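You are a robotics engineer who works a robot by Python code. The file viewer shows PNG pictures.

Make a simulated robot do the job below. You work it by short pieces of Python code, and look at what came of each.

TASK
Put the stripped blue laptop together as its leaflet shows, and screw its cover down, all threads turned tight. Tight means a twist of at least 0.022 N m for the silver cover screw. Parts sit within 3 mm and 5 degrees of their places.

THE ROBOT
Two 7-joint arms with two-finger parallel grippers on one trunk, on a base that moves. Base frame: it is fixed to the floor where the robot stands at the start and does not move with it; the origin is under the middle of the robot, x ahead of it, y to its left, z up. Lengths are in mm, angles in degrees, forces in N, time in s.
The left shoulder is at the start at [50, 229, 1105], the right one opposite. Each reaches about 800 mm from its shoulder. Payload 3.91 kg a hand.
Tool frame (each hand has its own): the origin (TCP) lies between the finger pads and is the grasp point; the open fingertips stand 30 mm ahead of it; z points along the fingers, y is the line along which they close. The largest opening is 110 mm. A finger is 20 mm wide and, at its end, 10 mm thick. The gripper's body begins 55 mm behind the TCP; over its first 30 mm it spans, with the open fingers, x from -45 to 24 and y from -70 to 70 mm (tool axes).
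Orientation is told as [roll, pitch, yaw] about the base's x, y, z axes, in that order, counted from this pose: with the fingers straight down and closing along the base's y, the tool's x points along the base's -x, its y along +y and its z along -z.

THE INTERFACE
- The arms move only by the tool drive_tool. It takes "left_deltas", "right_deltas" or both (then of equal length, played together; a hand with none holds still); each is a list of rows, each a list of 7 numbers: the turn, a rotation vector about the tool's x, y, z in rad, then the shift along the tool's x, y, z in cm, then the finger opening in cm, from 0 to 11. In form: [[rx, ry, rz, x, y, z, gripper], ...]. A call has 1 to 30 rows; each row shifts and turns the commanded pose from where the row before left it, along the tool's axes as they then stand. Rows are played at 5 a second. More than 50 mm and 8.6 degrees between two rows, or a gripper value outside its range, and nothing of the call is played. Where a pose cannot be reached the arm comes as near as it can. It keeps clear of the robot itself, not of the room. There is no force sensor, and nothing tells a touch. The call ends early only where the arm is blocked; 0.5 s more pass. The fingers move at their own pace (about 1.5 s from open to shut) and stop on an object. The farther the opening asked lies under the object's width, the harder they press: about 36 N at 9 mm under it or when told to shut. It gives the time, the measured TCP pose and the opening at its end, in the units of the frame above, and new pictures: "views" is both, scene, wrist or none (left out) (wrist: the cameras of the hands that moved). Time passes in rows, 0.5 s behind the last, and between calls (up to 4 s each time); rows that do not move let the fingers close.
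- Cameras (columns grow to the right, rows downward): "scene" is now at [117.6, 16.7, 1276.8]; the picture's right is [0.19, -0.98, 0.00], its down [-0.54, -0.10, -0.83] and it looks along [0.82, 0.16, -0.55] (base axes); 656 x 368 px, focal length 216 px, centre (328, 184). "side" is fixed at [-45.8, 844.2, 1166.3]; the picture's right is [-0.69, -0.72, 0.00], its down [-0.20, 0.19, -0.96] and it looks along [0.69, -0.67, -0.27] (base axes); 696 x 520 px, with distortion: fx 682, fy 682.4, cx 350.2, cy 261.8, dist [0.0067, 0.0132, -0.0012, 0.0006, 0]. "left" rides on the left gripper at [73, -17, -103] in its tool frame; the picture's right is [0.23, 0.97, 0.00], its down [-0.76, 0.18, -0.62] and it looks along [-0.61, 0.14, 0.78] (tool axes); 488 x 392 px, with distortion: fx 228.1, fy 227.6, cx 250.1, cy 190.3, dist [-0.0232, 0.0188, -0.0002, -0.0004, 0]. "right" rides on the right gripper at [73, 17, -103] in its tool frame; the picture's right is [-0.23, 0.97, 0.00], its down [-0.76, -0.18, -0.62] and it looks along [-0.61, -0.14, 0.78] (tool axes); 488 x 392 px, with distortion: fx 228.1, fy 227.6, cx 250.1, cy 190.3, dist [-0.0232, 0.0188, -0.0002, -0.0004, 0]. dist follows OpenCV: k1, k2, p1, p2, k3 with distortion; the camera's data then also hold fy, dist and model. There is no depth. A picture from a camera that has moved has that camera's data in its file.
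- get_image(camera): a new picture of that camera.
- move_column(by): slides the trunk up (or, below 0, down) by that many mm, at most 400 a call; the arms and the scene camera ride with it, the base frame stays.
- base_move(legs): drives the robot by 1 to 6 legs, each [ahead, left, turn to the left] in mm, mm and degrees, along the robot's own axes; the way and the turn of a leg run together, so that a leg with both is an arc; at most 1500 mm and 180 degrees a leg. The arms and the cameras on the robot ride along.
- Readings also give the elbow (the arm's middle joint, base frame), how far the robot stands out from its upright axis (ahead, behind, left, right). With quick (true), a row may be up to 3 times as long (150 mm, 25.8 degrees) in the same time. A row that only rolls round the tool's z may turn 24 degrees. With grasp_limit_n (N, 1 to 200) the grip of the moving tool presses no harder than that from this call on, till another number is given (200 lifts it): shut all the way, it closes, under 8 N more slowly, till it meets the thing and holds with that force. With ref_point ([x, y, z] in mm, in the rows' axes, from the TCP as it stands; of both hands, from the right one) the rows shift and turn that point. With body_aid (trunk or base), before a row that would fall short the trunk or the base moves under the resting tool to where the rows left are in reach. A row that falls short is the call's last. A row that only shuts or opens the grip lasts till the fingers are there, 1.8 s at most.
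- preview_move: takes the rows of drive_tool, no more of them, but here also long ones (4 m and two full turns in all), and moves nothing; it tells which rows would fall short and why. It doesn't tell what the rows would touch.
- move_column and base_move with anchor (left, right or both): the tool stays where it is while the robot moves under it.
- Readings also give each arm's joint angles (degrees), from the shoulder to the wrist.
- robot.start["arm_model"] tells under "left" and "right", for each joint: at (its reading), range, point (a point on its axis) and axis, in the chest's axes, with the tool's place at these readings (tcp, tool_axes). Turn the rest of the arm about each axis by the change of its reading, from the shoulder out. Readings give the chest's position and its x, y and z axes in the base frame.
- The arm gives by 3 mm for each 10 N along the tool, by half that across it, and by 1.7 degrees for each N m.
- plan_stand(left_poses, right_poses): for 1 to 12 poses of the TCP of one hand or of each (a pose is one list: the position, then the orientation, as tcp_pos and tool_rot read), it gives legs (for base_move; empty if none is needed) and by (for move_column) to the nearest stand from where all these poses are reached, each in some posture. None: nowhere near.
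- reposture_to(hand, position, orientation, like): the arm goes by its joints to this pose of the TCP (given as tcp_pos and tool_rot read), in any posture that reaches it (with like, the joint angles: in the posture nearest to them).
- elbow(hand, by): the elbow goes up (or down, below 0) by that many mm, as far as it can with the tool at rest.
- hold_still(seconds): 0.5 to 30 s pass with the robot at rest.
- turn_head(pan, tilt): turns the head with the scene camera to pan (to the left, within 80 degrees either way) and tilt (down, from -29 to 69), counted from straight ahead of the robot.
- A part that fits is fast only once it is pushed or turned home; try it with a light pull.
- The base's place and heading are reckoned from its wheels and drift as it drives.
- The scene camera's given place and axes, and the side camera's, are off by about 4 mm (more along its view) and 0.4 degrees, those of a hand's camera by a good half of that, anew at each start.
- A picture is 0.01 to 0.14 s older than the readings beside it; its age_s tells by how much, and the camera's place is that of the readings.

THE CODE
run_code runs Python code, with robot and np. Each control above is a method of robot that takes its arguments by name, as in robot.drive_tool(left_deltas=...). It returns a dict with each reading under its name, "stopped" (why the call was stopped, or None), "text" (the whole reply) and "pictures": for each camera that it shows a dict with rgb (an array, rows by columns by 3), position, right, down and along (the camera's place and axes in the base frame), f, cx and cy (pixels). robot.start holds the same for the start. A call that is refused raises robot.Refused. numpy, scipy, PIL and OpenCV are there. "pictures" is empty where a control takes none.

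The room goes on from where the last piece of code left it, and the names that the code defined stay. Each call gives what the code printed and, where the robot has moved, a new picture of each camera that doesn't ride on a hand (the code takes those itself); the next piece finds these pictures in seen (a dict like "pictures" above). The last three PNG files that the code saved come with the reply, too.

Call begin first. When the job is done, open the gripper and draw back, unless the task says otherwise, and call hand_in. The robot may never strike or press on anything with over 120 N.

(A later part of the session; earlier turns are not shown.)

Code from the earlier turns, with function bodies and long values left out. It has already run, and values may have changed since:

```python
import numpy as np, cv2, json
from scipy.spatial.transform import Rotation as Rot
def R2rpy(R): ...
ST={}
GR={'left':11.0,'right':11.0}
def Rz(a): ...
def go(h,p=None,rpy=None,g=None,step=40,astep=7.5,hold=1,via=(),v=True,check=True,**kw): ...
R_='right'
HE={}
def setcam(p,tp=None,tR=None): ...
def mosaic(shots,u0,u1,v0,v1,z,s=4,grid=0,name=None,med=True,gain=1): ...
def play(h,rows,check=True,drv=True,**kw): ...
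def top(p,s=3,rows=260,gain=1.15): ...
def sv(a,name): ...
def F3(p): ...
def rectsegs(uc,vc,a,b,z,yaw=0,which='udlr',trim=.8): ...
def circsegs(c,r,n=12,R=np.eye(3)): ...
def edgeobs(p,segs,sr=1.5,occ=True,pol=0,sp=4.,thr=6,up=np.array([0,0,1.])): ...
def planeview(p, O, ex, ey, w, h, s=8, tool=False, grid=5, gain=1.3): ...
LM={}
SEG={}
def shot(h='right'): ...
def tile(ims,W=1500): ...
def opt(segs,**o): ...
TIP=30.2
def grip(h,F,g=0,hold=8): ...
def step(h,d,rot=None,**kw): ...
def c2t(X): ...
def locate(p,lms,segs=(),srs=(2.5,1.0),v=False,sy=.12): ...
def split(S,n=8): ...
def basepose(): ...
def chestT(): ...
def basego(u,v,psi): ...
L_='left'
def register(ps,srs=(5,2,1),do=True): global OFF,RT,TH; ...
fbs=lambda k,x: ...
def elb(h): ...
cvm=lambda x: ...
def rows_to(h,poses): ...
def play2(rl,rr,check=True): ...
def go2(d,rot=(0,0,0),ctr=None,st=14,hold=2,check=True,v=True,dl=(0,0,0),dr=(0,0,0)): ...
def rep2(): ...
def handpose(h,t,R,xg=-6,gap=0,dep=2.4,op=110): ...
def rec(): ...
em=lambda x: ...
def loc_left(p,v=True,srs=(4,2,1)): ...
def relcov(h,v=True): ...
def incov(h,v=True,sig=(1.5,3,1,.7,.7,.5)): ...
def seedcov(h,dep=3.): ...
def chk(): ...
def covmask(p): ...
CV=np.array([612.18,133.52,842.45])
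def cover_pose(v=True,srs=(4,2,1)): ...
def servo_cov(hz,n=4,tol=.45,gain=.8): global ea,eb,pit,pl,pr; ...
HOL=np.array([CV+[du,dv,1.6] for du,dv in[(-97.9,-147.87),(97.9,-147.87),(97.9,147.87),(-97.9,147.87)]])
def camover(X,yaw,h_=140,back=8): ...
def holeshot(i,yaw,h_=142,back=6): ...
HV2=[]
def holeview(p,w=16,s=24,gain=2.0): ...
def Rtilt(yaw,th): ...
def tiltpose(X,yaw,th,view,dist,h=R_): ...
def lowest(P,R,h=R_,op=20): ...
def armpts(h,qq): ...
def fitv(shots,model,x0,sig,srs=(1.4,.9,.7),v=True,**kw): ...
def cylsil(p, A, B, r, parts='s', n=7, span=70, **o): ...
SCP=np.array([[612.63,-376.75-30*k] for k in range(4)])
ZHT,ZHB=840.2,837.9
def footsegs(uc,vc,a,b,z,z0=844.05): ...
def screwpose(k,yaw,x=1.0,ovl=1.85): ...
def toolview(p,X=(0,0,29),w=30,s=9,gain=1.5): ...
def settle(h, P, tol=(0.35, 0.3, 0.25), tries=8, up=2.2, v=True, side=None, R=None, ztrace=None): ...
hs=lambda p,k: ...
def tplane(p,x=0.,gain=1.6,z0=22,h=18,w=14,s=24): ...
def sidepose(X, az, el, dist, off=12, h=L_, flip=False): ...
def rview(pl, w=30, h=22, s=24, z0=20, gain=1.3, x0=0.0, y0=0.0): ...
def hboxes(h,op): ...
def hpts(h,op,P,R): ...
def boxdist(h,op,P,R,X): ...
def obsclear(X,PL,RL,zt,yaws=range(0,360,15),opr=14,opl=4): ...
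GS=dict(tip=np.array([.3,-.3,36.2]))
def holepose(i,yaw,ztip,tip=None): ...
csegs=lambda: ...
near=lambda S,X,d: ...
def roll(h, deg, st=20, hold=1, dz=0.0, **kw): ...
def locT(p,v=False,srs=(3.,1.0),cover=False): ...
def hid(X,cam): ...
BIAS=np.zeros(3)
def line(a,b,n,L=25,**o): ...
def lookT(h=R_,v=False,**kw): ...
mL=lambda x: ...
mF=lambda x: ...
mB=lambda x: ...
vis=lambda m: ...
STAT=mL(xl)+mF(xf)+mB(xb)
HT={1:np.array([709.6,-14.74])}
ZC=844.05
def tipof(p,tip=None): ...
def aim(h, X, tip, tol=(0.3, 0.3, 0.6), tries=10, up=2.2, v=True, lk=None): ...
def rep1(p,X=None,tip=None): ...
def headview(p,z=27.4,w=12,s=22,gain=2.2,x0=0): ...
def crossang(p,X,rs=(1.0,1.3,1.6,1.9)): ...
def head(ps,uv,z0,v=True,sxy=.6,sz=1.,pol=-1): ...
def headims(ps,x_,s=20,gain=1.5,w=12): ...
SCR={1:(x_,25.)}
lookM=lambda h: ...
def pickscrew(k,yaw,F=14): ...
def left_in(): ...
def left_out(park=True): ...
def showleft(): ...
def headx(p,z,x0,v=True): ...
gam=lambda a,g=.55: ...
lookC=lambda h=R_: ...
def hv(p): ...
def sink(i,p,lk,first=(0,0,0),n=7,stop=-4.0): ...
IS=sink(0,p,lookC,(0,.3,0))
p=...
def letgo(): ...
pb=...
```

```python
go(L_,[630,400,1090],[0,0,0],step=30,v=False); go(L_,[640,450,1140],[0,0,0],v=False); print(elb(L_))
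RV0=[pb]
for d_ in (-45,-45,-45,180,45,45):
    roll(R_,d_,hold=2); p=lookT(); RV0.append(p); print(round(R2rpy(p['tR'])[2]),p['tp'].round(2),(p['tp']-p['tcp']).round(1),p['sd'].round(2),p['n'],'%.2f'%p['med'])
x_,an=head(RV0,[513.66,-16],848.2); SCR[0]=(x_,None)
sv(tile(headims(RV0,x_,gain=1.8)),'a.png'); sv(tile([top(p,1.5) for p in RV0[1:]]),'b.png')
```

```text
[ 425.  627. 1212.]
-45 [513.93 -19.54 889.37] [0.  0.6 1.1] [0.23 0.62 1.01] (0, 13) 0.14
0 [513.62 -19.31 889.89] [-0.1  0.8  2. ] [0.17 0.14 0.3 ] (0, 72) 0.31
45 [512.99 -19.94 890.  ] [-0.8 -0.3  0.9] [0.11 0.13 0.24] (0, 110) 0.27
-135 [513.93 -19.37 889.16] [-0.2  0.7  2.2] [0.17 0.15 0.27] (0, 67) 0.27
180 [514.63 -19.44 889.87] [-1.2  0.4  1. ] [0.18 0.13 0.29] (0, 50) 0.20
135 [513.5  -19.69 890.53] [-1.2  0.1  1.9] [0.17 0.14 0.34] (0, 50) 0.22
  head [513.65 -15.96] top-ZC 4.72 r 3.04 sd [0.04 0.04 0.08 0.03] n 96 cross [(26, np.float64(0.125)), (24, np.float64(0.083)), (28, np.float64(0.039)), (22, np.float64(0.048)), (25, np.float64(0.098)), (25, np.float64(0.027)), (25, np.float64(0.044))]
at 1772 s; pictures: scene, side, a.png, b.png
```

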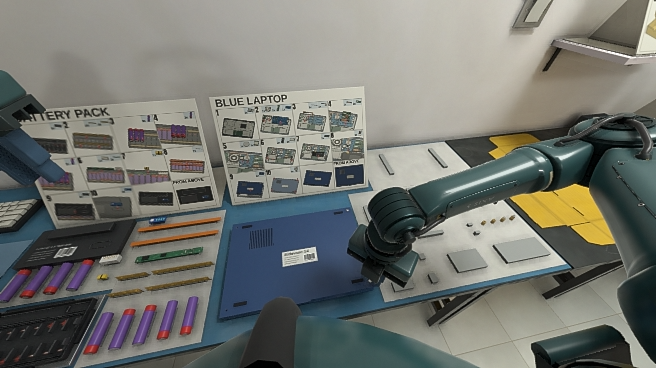

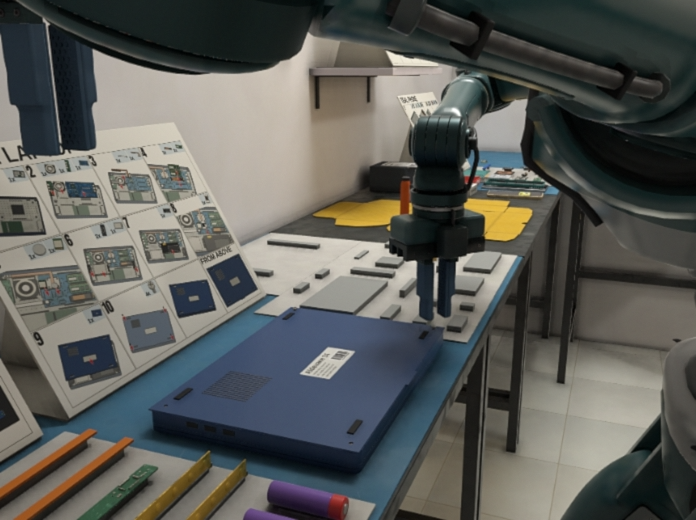

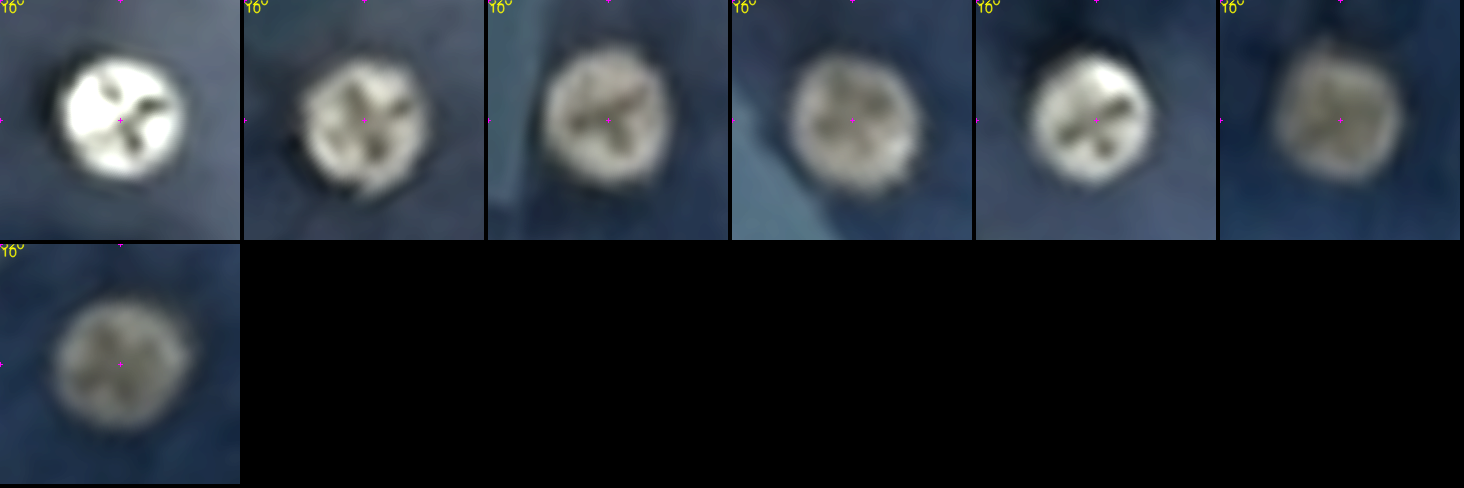

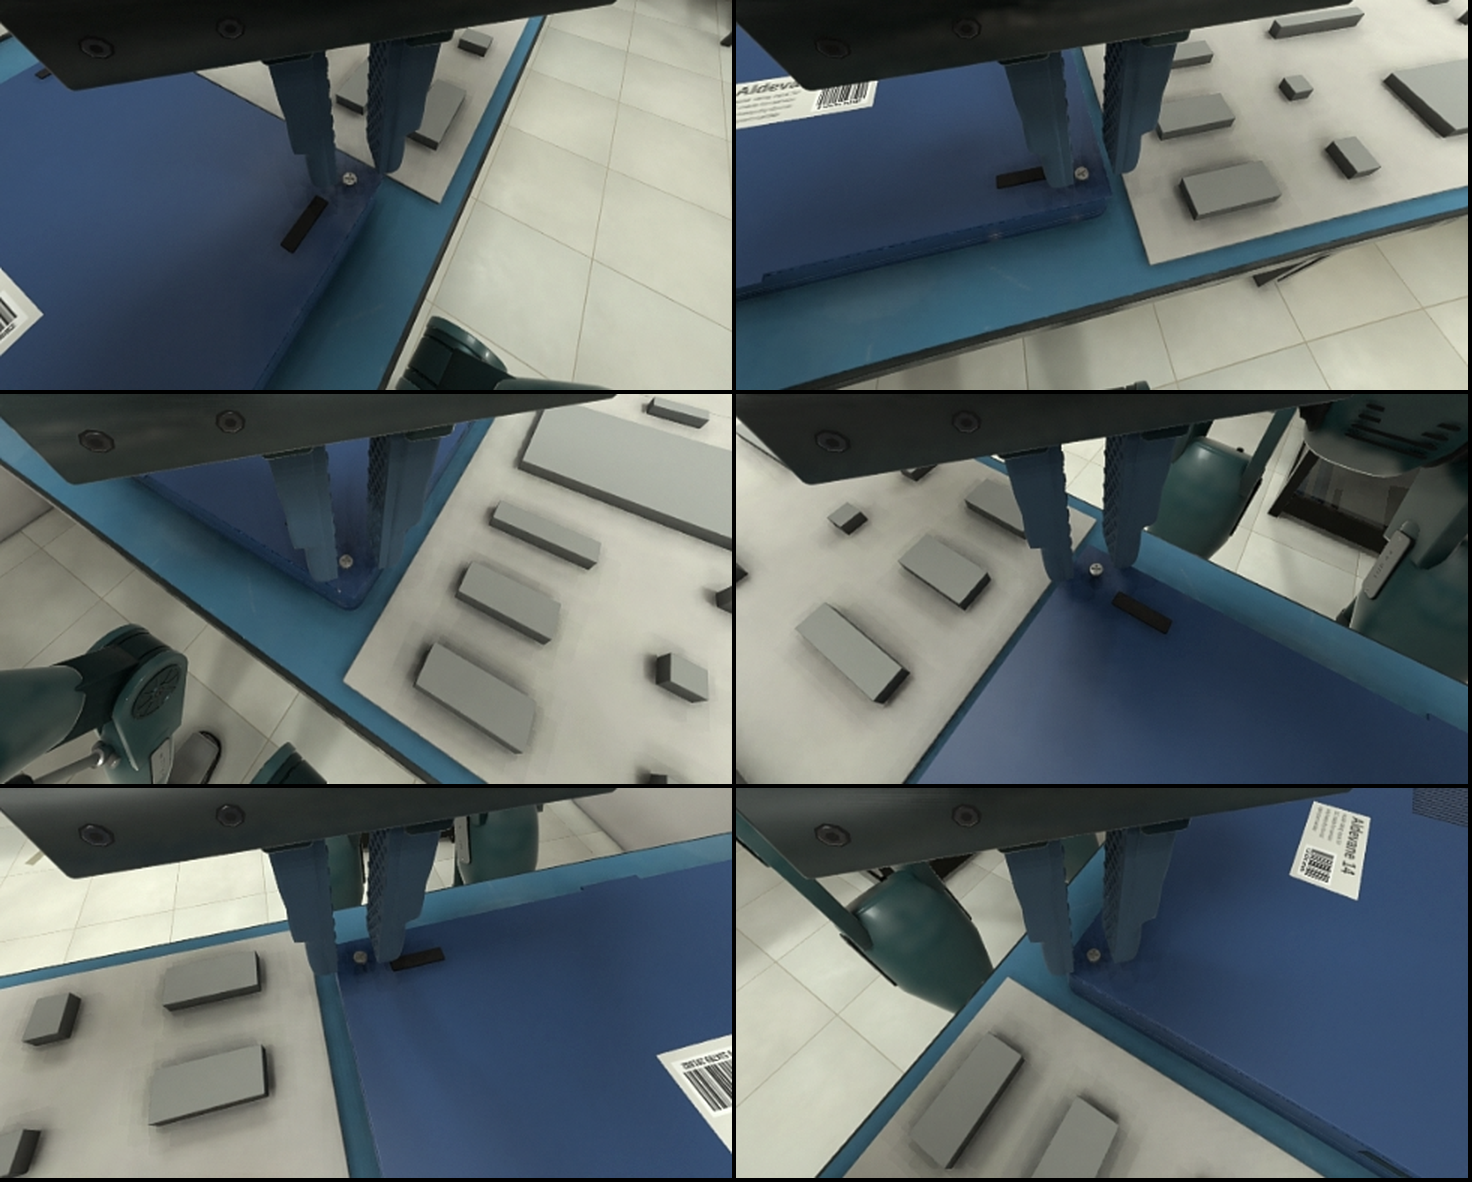

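```python
roll(R_,-135,hold=0); step(R_,[0,0,10],hold=0)
def around(i,yaws,z=890,lk=None,xy=None):
    out=[]; H=c2t(HOL[i])[:2] if xy is None else xy
    for y_ in yaws:
        cur=around.yaw; roll(R_,cur-y_,hold=2) if abs(cur-y_)>.1 else None; around.yaw=y_
        p=shot(R_); p['hmask']=p['mask']; p['hole']=i
        if lk: lk(p)
        out.append(p)
    return out
H3=c2t(HOL[3]); go(R_,[H3[0],H3[1],892],[0,0,-90],hold=2); around.yaw=-90
RV3=around(3,[-90,-45,0,45,-135,-180,-225]); print(np.round(ST['right_joint angles'])); roll(R_,-135,hold=0)
H2=c2t(HOL[2]); go(R_,[H2[0],H2[1],892],[0,0,-90],hold=2); around.yaw=-90
RV2=around(2,[-90,-45,0,45,-135,-180,-225]); print(np.round(ST['right_joint angles'])); roll(R_,-135,hold=0)
sv(tile([top(p,1.5) for p in RV3]),'a.png'); sv(tile([top(p,1.5) for p in RV2]),'b.png'); print([np.round(l[0],1) for l in LM['left']],[(np.round(s[0]),np.round(s[1])) for s in SEG['left']])
```

```text
r cmd [512.7 280.  892. ] [  0.   0. -90.] err [-0.   1.3 -3.1] [-0.3 -0.3 -0. ] open 15.4 J [  87  -16 -105   90  -93   76   17] t 1776.3
[  85.  -16. -103.   90.  -95.   79.  152.]
r cmd [708.5 280.6 892. ] [  0.   0. -90.] err [-0.5 -1.  -4.5] [-0.1  0.2 -0. ] open 15.4 J [  84  -21 -102   43  -87   79  -26] t 1787.3
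[  84.  -22. -103.   42.  -86.   79.  109.]
[array([627.2, 330. , 824.5]), array([591.3, 329.5, 824.2]), array([589.9, 339.4, 824.3]), array([553.8, 387.7, 830. ]), array([553.9, 348.7, 829.1]), array([552.8, 352.4, 838.5]), array([552.8, 391.7, 838.4])] [(array([490., 329., 823.]), array([515., 329., 823.])), (array([515., 329., 823.]), array([540., 329., 823.])), (array([540., 329., 823.]), array([565., 328., 823.])), (array([565., 328., 823.]), array([590., 328., 823.])), (array([590., 328., 823.]), array([615., 328., 823.])), (array([615., 328., 823.]), array([640., 328., 823.])), (array([640., 328., 823.]), array([665., 328., 823.])), (array([665., 328., 823.]), array([690., 328., 823.])), (array([690., 328., 823.]), array([715., 328., 823.])), (array([715., 328., 823.]), array([740., 328., 823.]))]
at 1797 s; pictures: scene, side, a.png, b.png
```

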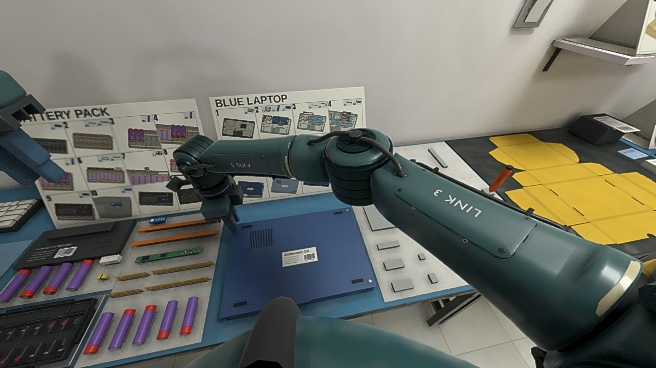

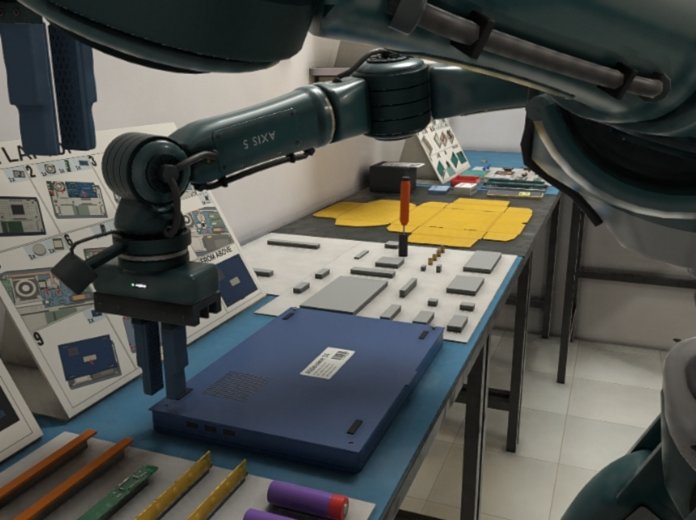

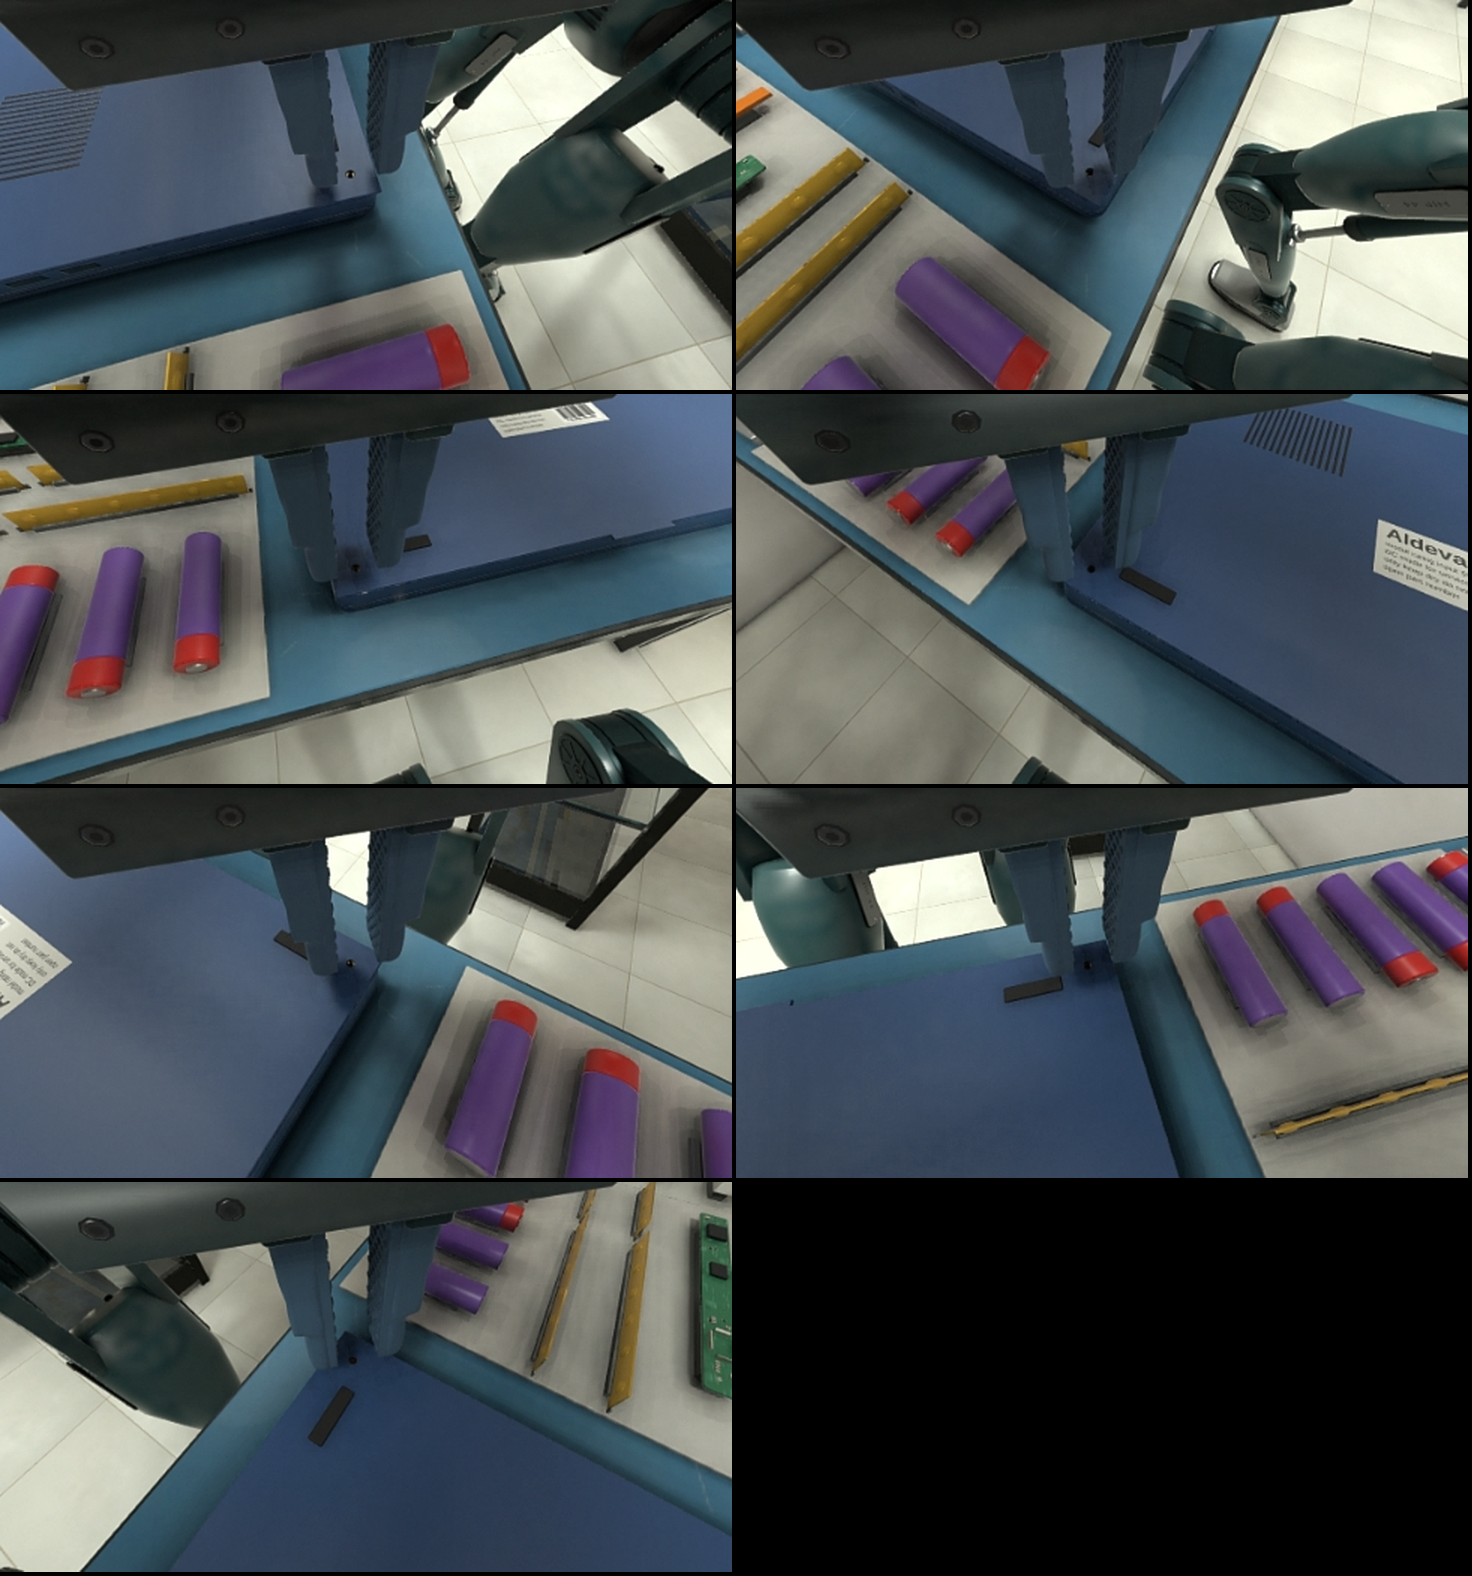

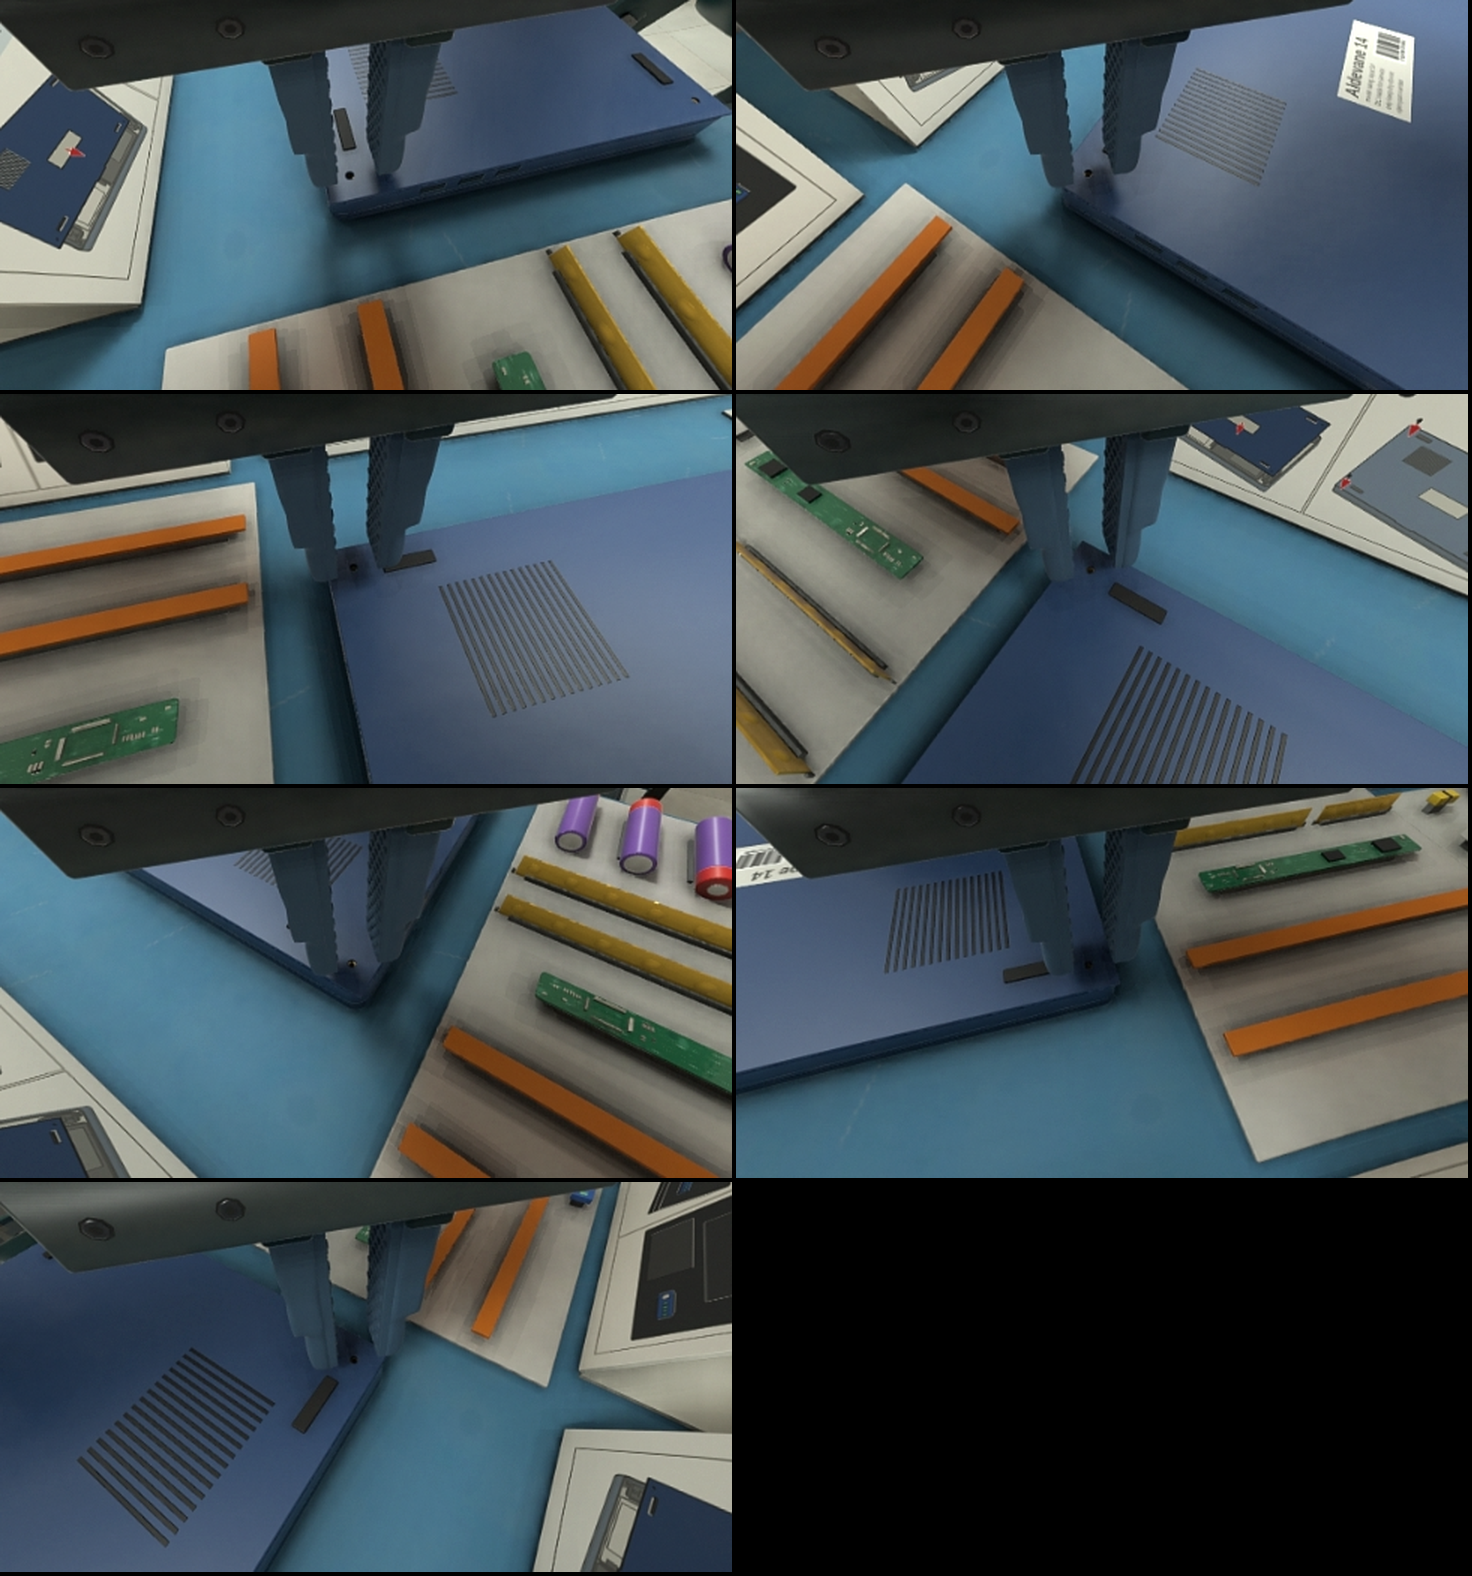

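```python
STAT+=[(c2t(s[0]),c2t(s[1]),s[2])+tuple(s[3:]) for s in SEG['left']]; STAT0=STAT[:-10]
LS=RV3+RV2+[p for p in HV2 if p['hole'] in (2,3)]
for p in LS:
    locT(p,cover=True); print(p['hole'],round(R2rpy(p['tR'])[2]),p['tp'].round(2),(p['tp']-p['tcp']).round(1),p['sd'].round(2),p['n'],'%.2f'%p['med'])
mosaic(LS,455,820,300,480,823,s=4,grid=10,name='a.png',gain=1.2); mosaic(RV2,620,800,320,460,834,s=6,grid=10,name='b.png',gain=1.2); mosaic(LS,620,730,180,300,844.05,s=9,grid=5,name='c.png',gain=1.5)
```

```text
3 -90 [511.08 281.2  888.69] [-1.6 -0.1 -0.2] [0.19 0.19 0.67] (0, 37) 0.13
3 -45 [512.06 281.37 887.39] [-0.7  0.1 -1.3] [0.26 0.16 0.55] (0, 43) 0.12
3 0 [511.79 281.4  889.32] [-0.7 -0.1  1.2] [0.24 0.17 0.37] (0, 46) 0.42
3 45 [511.33 280.45 889.13] [-2.3  1.6  0.6] [0.18 0.16 0.22] (0, 47) 0.35
3 -135 [512.38 280.92 889.1 ] [0.5 0.7 0.7] [0.19 0.15 0.25] (0, 39) 0.17
3 -180 [511.51 281.16 887.46] [-0.2  1.1 -0.8] [0.32 0.18 0.6 ] (0, 49) 0.41
3 135 [511.7  281.59 888.48] [0.1 1.3 0.1] [0.22 0.31 0.65] (0, 68) 0.34
2 -90 [707.25 280.86 888.07] [-0.8  1.2  0.6] [0.15 0.14 0.34] (0, 74) 0.36
2 -45 [707.41 281.48 888.78] [-0.8  1.4  1.1] [0.19 0.1  0.26] (0, 61) 0.19
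2 0 [706.86 281.07 889.77] [-1.   0.6  0.6] [0.32 0.11 0.55] (0, 48) 0.31
2 45 [708.57 281.42 888.19] [-2.1 -0.3 -0.1] [0.19 0.2  0.33] (0, 64) 0.55
2 -135 [708.87 281.25 889.2 ] [-1.5 -0.7  0.6] [0.21 0.14 0.39] (0, 44) 0.14
2 180 [708.15 281.17 888.6 ] [ 0.3 -0.5 -0.4] [0.33 0.17 0.53] (0, 26) 0.31
2 135 [707.77 281.21 888.51] [-0.2 -0.6 -0.5] [0.23 0.32 0.64] (0, 21) 0.23
3 -90 [496.97 219.16 885.44] [-0.5  0.6  0.6] [0.1  0.21 0.77] (0, 43) 0.41
2 -90 [695.23 217.84 884.08] [ 0.1 -0.   1.5] [0.1  0.11 0.3 ] (0, 79) 0.47
2 -90 [691.89 217.79 883.35] [0.1 0.9 0. ] [0.09 0.1  0.22] (0, 82) 0.38
2 180 [646.9  295.03 883.47] [-0.7 -0.2  0.5] [0.1  0.09 0.17] (0, 88) 0.32
3 -90 [498.52 217.04 884.46] [-0.3  1.   1.5] [0.1  0.15 0.28] (0, 53) 0.37
at 1797 s; pictures: a.png, b.png, c.png
```

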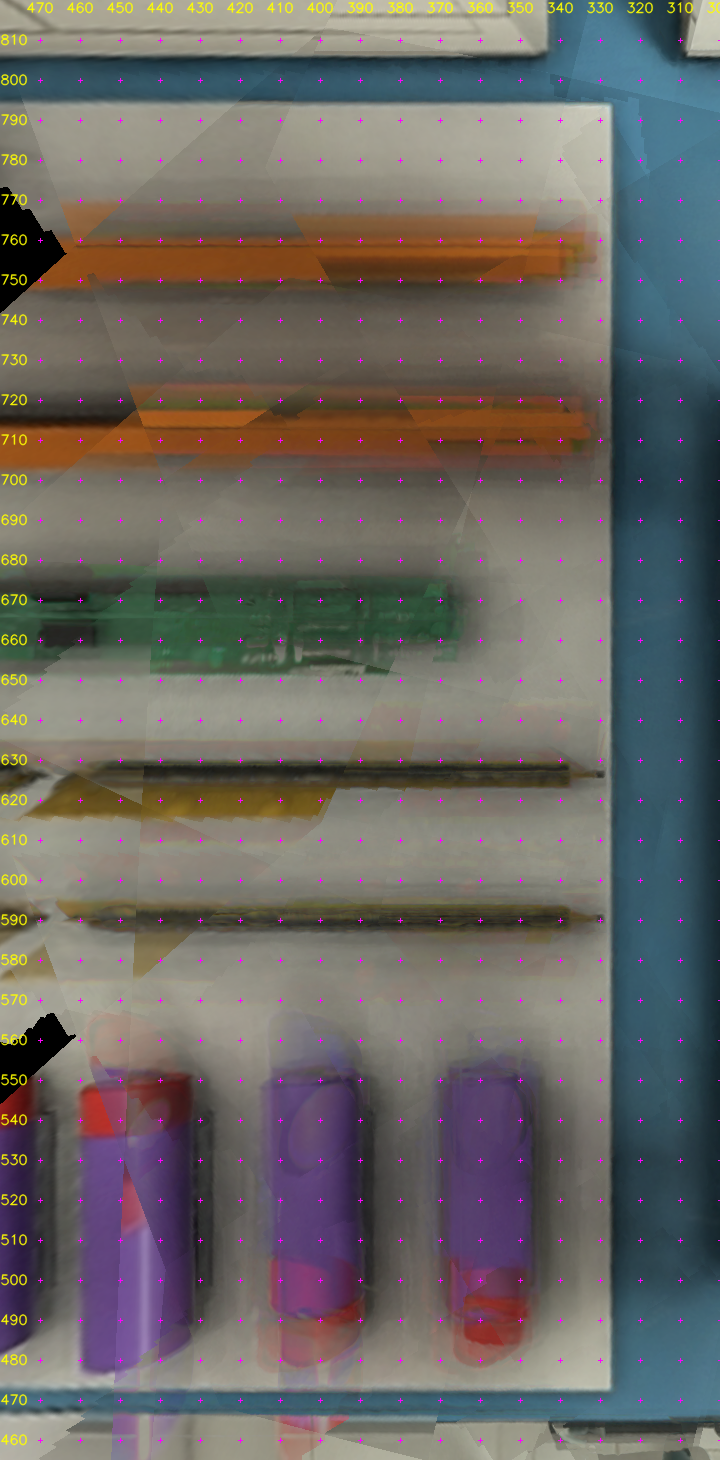

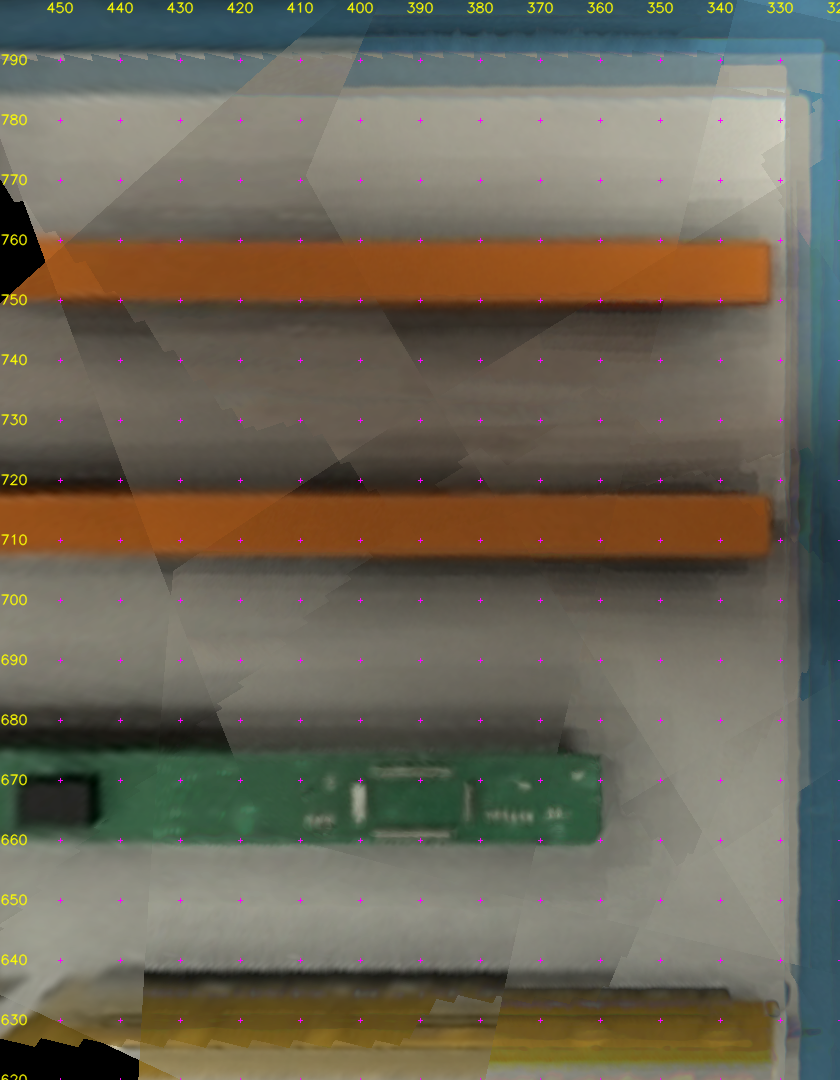

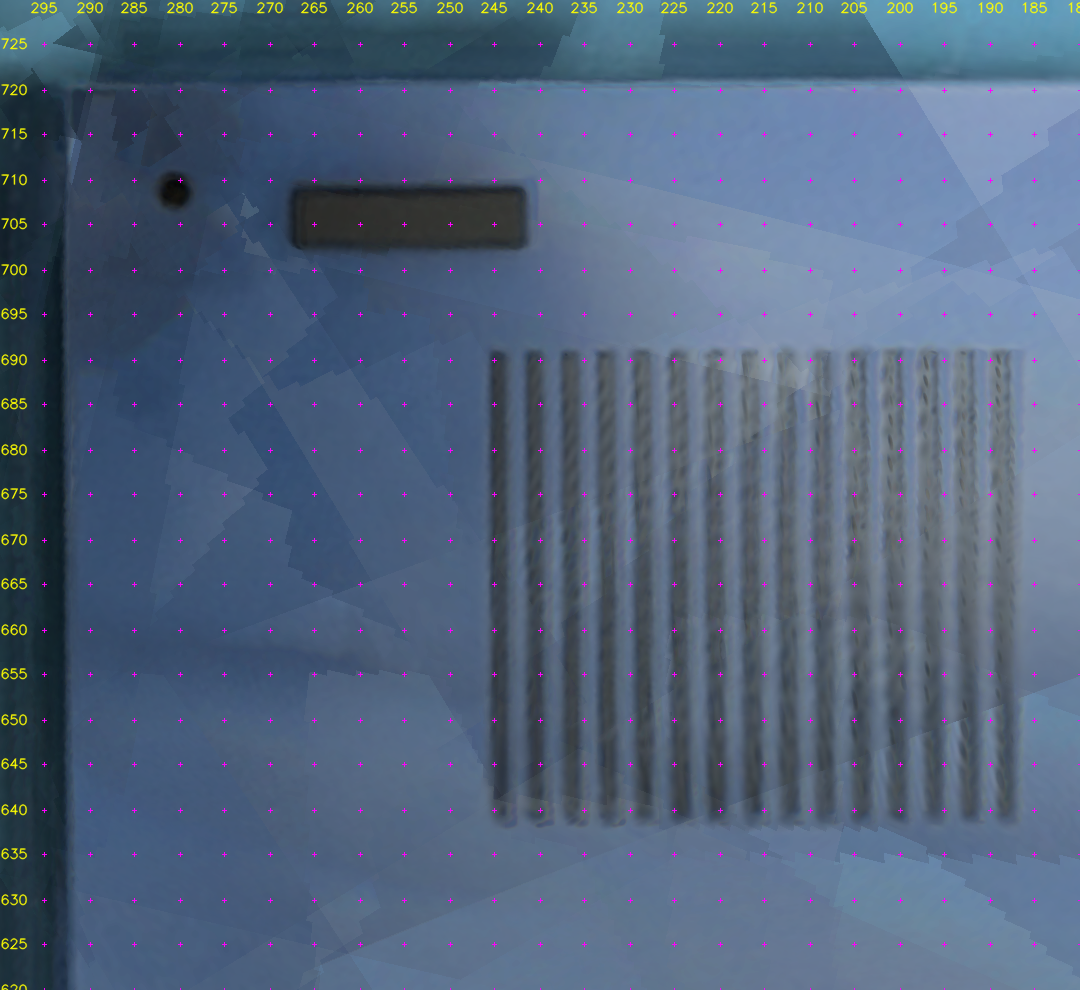

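```python
def joint(shots,F,srs=(2.,1.2,.8,.7),sp=6,thr=7,ps=(.7,.08)):
    # F: name -> [model, x0, sig]; the camera poses and the features are fitted together
    X={k:np.array(f[1],float) for k,f in F.items()}; ns=len(shots); names=list(F); off=np.cumsum([6*ns]+[len(X[k]) for k in names])
    pri=[(.4*p['cp']+.6*p['tcp'],Rot.from_matrix([p['R'],p['cR']]).mean([.6,.4]).as_matrix()) for p in shots]
    D=np.array([np.r_[p['tp']-a,np.degrees(Rot.from_matrix(p['tR']@b.T).as_rotvec())] for p,(a,b) in zip(shots,pri)])
    def st(j,d): setcam(shots[j],pri[j][0]+d[:3],Rot.from_rotvec(np.radians(d[3:])).as_matrix()@pri[j][1])
    S0=np.r_[np.tile([ps[0]]*3+[ps[1]]*3,ns),np.concatenate([F[k][2] for k in names])]; x0=np.r_[np.zeros(6*ns),np.concatenate([F[k][1] for k in names])]
    for sr in srs:
        ob={}
        for j,p in enumerate(shots):
            st(j,D[j])
            for k in names:
                sg=F[k][0](X[k]); ok=[i for i,s in enumerate(sg) if np.linalg.norm(((s[0]+s[1])/2-p['tp'])[:2])<240 and (s[0][2]>843 or not hid((s[0]+s[1])/2,p['pos']))]
                o=edgeobs(p,[sg[i] for i in ok],sr,sp=sp,thr=thr) if ok else []
                if o: ob[j,k]=(np.array([ok[a[0]] for a in o]),np.array([p['Rc']@a[2] for a in o]))
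        def arr(k,x): sg=F[k][0](x); return np.array([s[0] for s in sg]),np.array([s[1]-s[0] for s in sg])
        def rs(j,k,AT):
            i,d=ob[j,k]; N=np.cross(d@shots[j]['Rc'],AT[1][i]); N/=np.linalg.norm(N,axis=1)[:,None]; return ((AT[0][i]-shots[j]['pos'])*N).sum(1)/.25
        for it in range(4):
            AT={k:arr(k,X[k]) for k in names}; dAT={k:[arr(k,X[k]+1e-3*np.eye(len(X[k]))[a]) for a in range(len(X[k]))] for k in names}; Js=[];Rs=[]
            for (j,k) in ob:
                st(j,D[j]); r=rs(j,k,AT[k]); J=np.zeros((len(r),off[-1])); o=off[names.index(k)]
                for a in range(len(X[k])): J[:,o+a]=(rs(j,k,dAT[k][a])-r)/1e-3
                for a in range(6): st(j,D[j]+1e-3*np.eye(6)[a]); J[:,6*j+a]=(rs(j,k,AT[k])-r)/1e-3
                Js.append(J);Rs.append(r)
            J=np.vstack(Js);r=np.concatenate(Rs); w=1/(1+(r/(3 if sr>1.5 else 1.3))**2); x=np.r_[D.ravel(),np.concatenate([X[k] for k in names])]
            Hh=J.T@(J*w[:,None])+np.diag(1/S0**2); x=x-np.linalg.solve(Hh,J.T@(w*r)+(x-x0)/S0**2); D=x[:6*ns].reshape(ns,6); X={k:x[off[i]:off[i+1]] for i,k in enumerate(names)}
    sd=np.sqrt(np.diag(np.linalg.inv(Hh)))
    for j in range(ns): st(j,D[j])
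    for i,k in enumerate(names):
        rr=[R_x for (jj,kk),R_x in zip(ob,Rs) if kk==k]; print(k,X[k].round(2),'sd',sd[off[i]:off[i+1]].round(2),'n',sum(map(len,rr)),'med %.2f'%(np.median(np.abs(np.concatenate(rr)))*.25 if rr else 9))
    return X,D
def ventm(x):
    S=[]; c,s=np.cos(np.radians(x[6])),np.sin(np.radians(x[6]))
    for k in (0,1,2,4,7,10,14):
        S+=opt(rectsegs(x[0]+s*k*x[2],x[1]-k*x[2],x[3],x[4],x[5],x[6],which='lr',trim=3),pol=1,occ=False)
    for k in range(15): S+=opt(rectsegs(x[0]+s*k*x[2],x[1]-k*x[2],x[3],x[4],x[5],x[6],which='ud',trim=.6),pol=1,occ=False)
    return S
feetT=lambda x:[(Rz(.19)@(s[0]-[x[0],x[1],0])+[x[0],x[1],0],Rz(.19)@(s[1]-[x[0],x[1],0])+[x[0],x[1],0],s[2],s[3]) for s in footsegs(*x)]
holem=lambda x:opt(circsegs([x[0],x[1],ZC],x[2],10),pol=0,occ=False)
cl=c2t([CV[0]-12.45,CV[1]-5.2,844.65])
FL_={'mR':[lambda x:line([476,x[0],x[2]],[790,x[1],x[2]],[0,-1,0],pol=-1,occ=False),[327.3,327.3,823],[1,1,.15]],
 'mN':[lambda x:line([x[0],331,x[2]],[x[1],470,x[2]],[-1,0,0],pol=-1,occ=False),[472.7,472.7,823],[1,1,.15]],
 'mF':[lambda x:line([x[0],331,x[2]],[x[1],470,x[2]],[1,0,0],pol=-1,occ=False),[794.3,794.6,823],[1,1,.15]],
 'lf':[lambda x:line([x[0],160,x[2]],[x[1],305,x[2]],[-1,0,0],pol=-1,occ=False),[805,805,824.5],[1,1,1]],
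 'o1':[lambda x:split(opt(rectsegs(x[0],x[1]+60,x[2],60,x[3],x[4],which='udr'),occ=False),3),[754.7,332,5,834,0],[1,1,.5,1,.5]],
 'o2':[lambda x:split(opt(rectsegs(x[0],x[1]+60,x[2],60,x[3],x[4],which='udr'),occ=False),3),[712.6,332,5,834,0],[1,1,.5,1,.5]],
 'pcb':[lambda x:split(opt(rectsegs(x[0],x[1]+40,x[2],40,x[3],x[4],which='udr',trim=2),occ=True),2),[666.8,360,7.4,834,0],[1,1,.5,1,.5]],
 'fFL':[feetT,[*c2t([707.2,255.3,0])[:2],3.54,13.08,844.85],[.7,.7,.1,.15,.3]],'fNL':[feetT,[*c2t([520.1,255.3,0])[:2],3.54,13.08,844.85],[.7,.7,.1,.15,.3]],
 'vent':[ventm,[664.8,244.6,4.0,26.3,1.0,844.3,.19],[1,.7,.05,.5,.2,.4,.2]],
 'lab':[lambda x:opt(rectsegs(*x),pol=-1,occ=False),[cl[0],cl[1],17.55,40.1,844.65,.19],[.7,.7,.1,.1,.2,.1]],
 'h2':[holem,[*H2[:2],1.8],[.7,.7,.2]],'h3':[holem,[*H3[:2],1.8],[.7,.7,.2]],
 'eL':[lambda x:line([505,x[0],844],[718,x[1],844],[0,1,0],pol=0,occ=True),[292,292.7],[.7,.7]],
 'eF':[lambda x:line([x[0],100,844],[x[1],290,844],[1,0,0],pol=0,occ=True),[721.2,720.6],[.7,.7]],
 'eN':[lambda x:line([x[0],160,844],[x[1],290,844],[-1,0,0],pol=0,occ=True),[501,500.6],[.7,.7]]}
XL,DL=joint(LS,FL_); print(DL[:,:3].round(1).tolist()); print(H2,H3)
```

```text
mR [327.44 326.98 822.87] sd [0.15 0.15 0.09] n 367 med 0.05
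mN [472.46 472.42 822.92] sd [0.18 0.22 0.12] n 89 med 0.03
mF [794.9  795.19 822.98] sd [0.2  0.23 0.12] n 77 med 0.04
lf [805.41 805.77 825.47] sd [0.24 0.23 0.24] n 104 med 0.03
o1 [755.23 331.46   4.93 834.97  -0.07] sd [0.17 0.16 0.02 0.11 0.05] n 174 med 0.05
o2 [713.1  331.59   4.96 834.86  -0.07] sd [0.15 0.16 0.02 0.11 0.05] n 211 med 0.05
pcb [667.01 360.     7.58 833.64  -0.05] sd [0.17 1.   0.17 0.39 0.11] n 51 med 0.06
fFL [706.22 254.26   3.51  13.03 845.07] sd [0.14 0.16 0.04 0.07 0.17] n 79 med 0.04
fNL [518.78 253.63   3.48  12.97 845.25] sd [0.16 0.16 0.04 0.07 0.13] n 76 med 0.09
vent [665.19 244.12   4.01  26.19   1.03 843.92   0.2 ] sd [0.13 0.14 0.   0.03 0.01 0.07 0.04] n 1249 med 0.08
lab [598.82 126.7   17.61  40.13 844.06   0.15] sd [0.15 0.2  0.04 0.08 0.09 0.07] n 114 med 0.04
h2 [709.18 280.17   1.84] sd [0.15 0.14 0.03] n 100 med 0.15
h3 [512.87 279.61   1.79] sd [0.16 0.14 0.03] n 99 med 0.17
eL [291.61 292.49] sd [0.16 0.15] n 133 med 0.07
eF [721.16 721.01] sd [0.18 0.16] n 83 med 0.11
eN [501.63 500.76] sd [0.18 0.18] n 91 med 0.14
[[-1.3, 0.5, -1.0], [-1.0, 0.8, -1.4], [-0.8, 0.5, -0.1], [-1.8, 0.8, -0.6], [0.3, 0.8, -0.6], [0.4, 0.4, -0.3], [0.1, 0.4, -0.2], [-0.4, 0.7, -0.6], [-0.3, 1.0, -0.5], [-0.3, 0.6, -1.4], [-1.2, -0.4, -0.7], [-0.4, -0.3, -0.6], [0.7, -0.4, -1.0], [0.2, -0.6, -1.1], [-0.3, 0.4, -0.3], [1.1, -0.6, 0.1], [-0.3, -0.1, -1.0], [0.4, -0.8, -0.6], [0.4, -0.2, -0.6]]
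[708.54 280.65 844.05] [512.74 279.99 844.05]
at 1797 s; pictures: none, as the robot has not moved
```

```python
STL=[s for k in ('mR','mN','mF','lf','o1','o2','pcb') for s in FL_[k][0](XL[k])]
CVL=[s for k in ('fFL','fNL','vent','lab','eL','eF','eN') for s in FL_[k][0](XL[k])]
STAT=STAT0
HT[2]=XL['h2'][:2].copy(); HT[3]=XL['h3'][:2].copy()
def locL(p,v=False,srs=(3.,1.5,.9),cover=True):
    pr=.4*p['cp']+.6*p['tcp']+BIAS; Rp=Rot.from_matrix([p['R'],p['cR']]).mean([.6,.4]).as_matrix(); p['prior'],p['Rprior']=pr,Rp; cam=pr+Rp@HE[p['h']][0]
    m0=p['mask']; p['mask']=p.get('hmask',m0); p.pop('m1',None)
    segs=[s for s in STL if not hid((s[0]+s[1])/2,cam)]+(CVL if cover else []); segs=near(segs,pr,240)
    locate(p,[],segs,srs=srs,v=v,sy=.12); p['mask']=m0; p.pop('m1',None); return p
def lookL(h=R_,**kw): return locL(shot(h),**kw)
for p in RV3+RV2:
    t=p['tp'].copy(); p2=locL(dict(p)); print(p['hole'],round(R2rpy(p['tR'])[2]),(p2['tp']-t).round(2),p2['sd'].round(2),p2['n'],'%.2f'%p2['med'])
sv(tile([gam(planeview(p,[HT[p['hole']][0]+6,HT[p['hole']][1]+6,ZC],[0,-1,0],[-1,0,0],12,12,s=17,grid=6,gain=1.2)) for p in RV3+RV2]),'a.png')
```

```text
3 -90 [-0.02 -0.01 -0.01] [0.15 0.12 0.21] (0, 104) 0.28
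3 -45 [ 0.05 -0.03 -0.26] [0.24 0.16 0.86] (0, 39) 0.07
3 0 [ 0.02  0.08 -0.07] [0.14 0.16 0.27] (0, 54) 0.16
3 45 [-0.09  0.1  -0.08] [0.09 0.14 0.15] (0, 148) 0.35
3 -135 [ 0.01 -0.    0.01] [0.18 0.13 0.19] (0, 54) 0.08
3 -180 [-0.04  0.01 -0.01] [0.27 0.12 0.44] (0, 64) 0.20
3 135 [-0.08  0.11 -0.18] [0.19 0.23 0.48] (0, 62) 0.15
2 -90 [ 0.    0.01 -0.01] [0.08 0.09 0.11] (0, 127) 0.18
2 -45 [ 0.01  0.01 -0.01] [0.08 0.06 0.08] (0, 266) 0.24
2 0 [0.   0.01 0.01] [0.07 0.07 0.08] (0, 304) 0.23
2 45 [0.03 0.02 0.  ] [0.08 0.06 0.1 ] (0, 198) 0.17
2 -135 [-0.02 -0.02  0.01] [0.11 0.11 0.13] (0, 125) 0.17
2 -180 [-0.    0.    0.01] [0.09 0.08 0.08] (0, 279) 0.22
2 135 [-0.   -0.    0.02] [0.09 0.07 0.09] (0, 244) 0.21
at 1797 s; pictures: a.png
```

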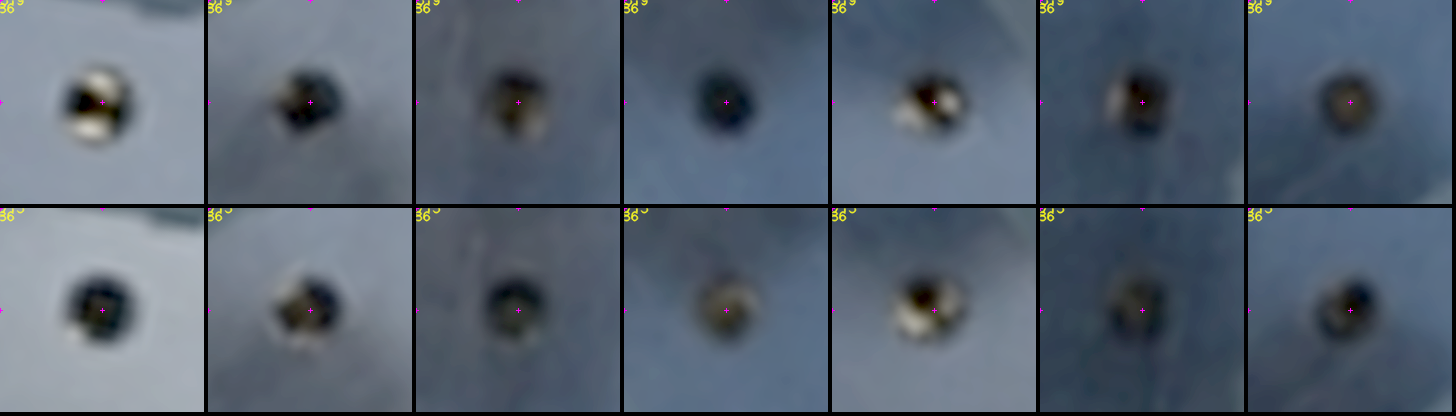

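```python
def pickscrew(k,yaw,F=9,ovl=2.75):
    P=screwpose(k,yaw,0.,ovl); tip=np.array([0,-.25,TIP-ovl]); X=np.array([*SCP[k],ZHT])
    go(R_,[585,-340,900],[0,0,yaw],g=14,v=False); go(R_,P+[-15,0,20],v=False,step=20,hold=2); p=lookM(R_)
    go(R_,P+[0,0,9]-(p['tp']-p['cp']),v=False,hold=2,step=12); p=lookM(R_)
    x_=fitv([p],lambda x,p:cylsil(p,[x[0],x[1],824],[x[0],x[1],834],4.43),SCP[k],[.3,.5],v='holder',sp=2.5)
    p0=aim(R_,X,tip,tol=(.5,.27,.4),tries=14,lk=lookM,v=False); print('  aim ok',aim.ok,(X-tipof(p0,tip)).round(2),p0['n'],p0['sd'].round(2))
    if not aim.ok: return [p0]
    grip(R_,F,hold=6); p1=lookM(R_); g=p1['tR'].T@(X-p1['tp']); GS['tip']=np.array([g[0],-.3,g[2]+8.9]); print('  head top in tool',g.round(2))
    step(R_,[0,0,7],step=2.4,hold=0); step(R_,[0,0,8],step=8,hold=0); step(R_,[-22,10,3],step=15,hold=2); p2=lookM(R_); print('  opening',p2['open'],ST['time'])
    return [p0,p1,p2]
go(R_,[650,200,905],[0,0,-90],v=False); go(R_,[590,-250,905],[0,0,-40],v=False)
PK3=pickscrew(2,-20); zh=GS['tip'][2]-8.9
for p in PK3[1:]: headx(p,zh,GS['tip'][0])
sv(tile([toolview(p,w=20,s=9,gain=1.5) for p in PK3]+[gam(headview(p,zh,w=16,gain=1.0,x0=2,s=22)) for p in PK3]),'b.png'); print(GS)
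```

```text
holder [ 612.59 -436.9 ] sd [0.28 0.23] n 4 med 0.08
  aim ok True [-0.35 -0.13 -0.37] (0, 57) [0.1  0.14 0.15]
  grip: opening 5.4
  head top in tool [-0.41 -0.32 27.83]
  opening 5.4 1817.9
  head x -0.44 r 2.90 n 8
  head x -0.12 r 3.04 n 8
{'tip': array([-0.41, -0.3 , 36.73])}
at 1818 s; pictures: scene, side, b.png
```

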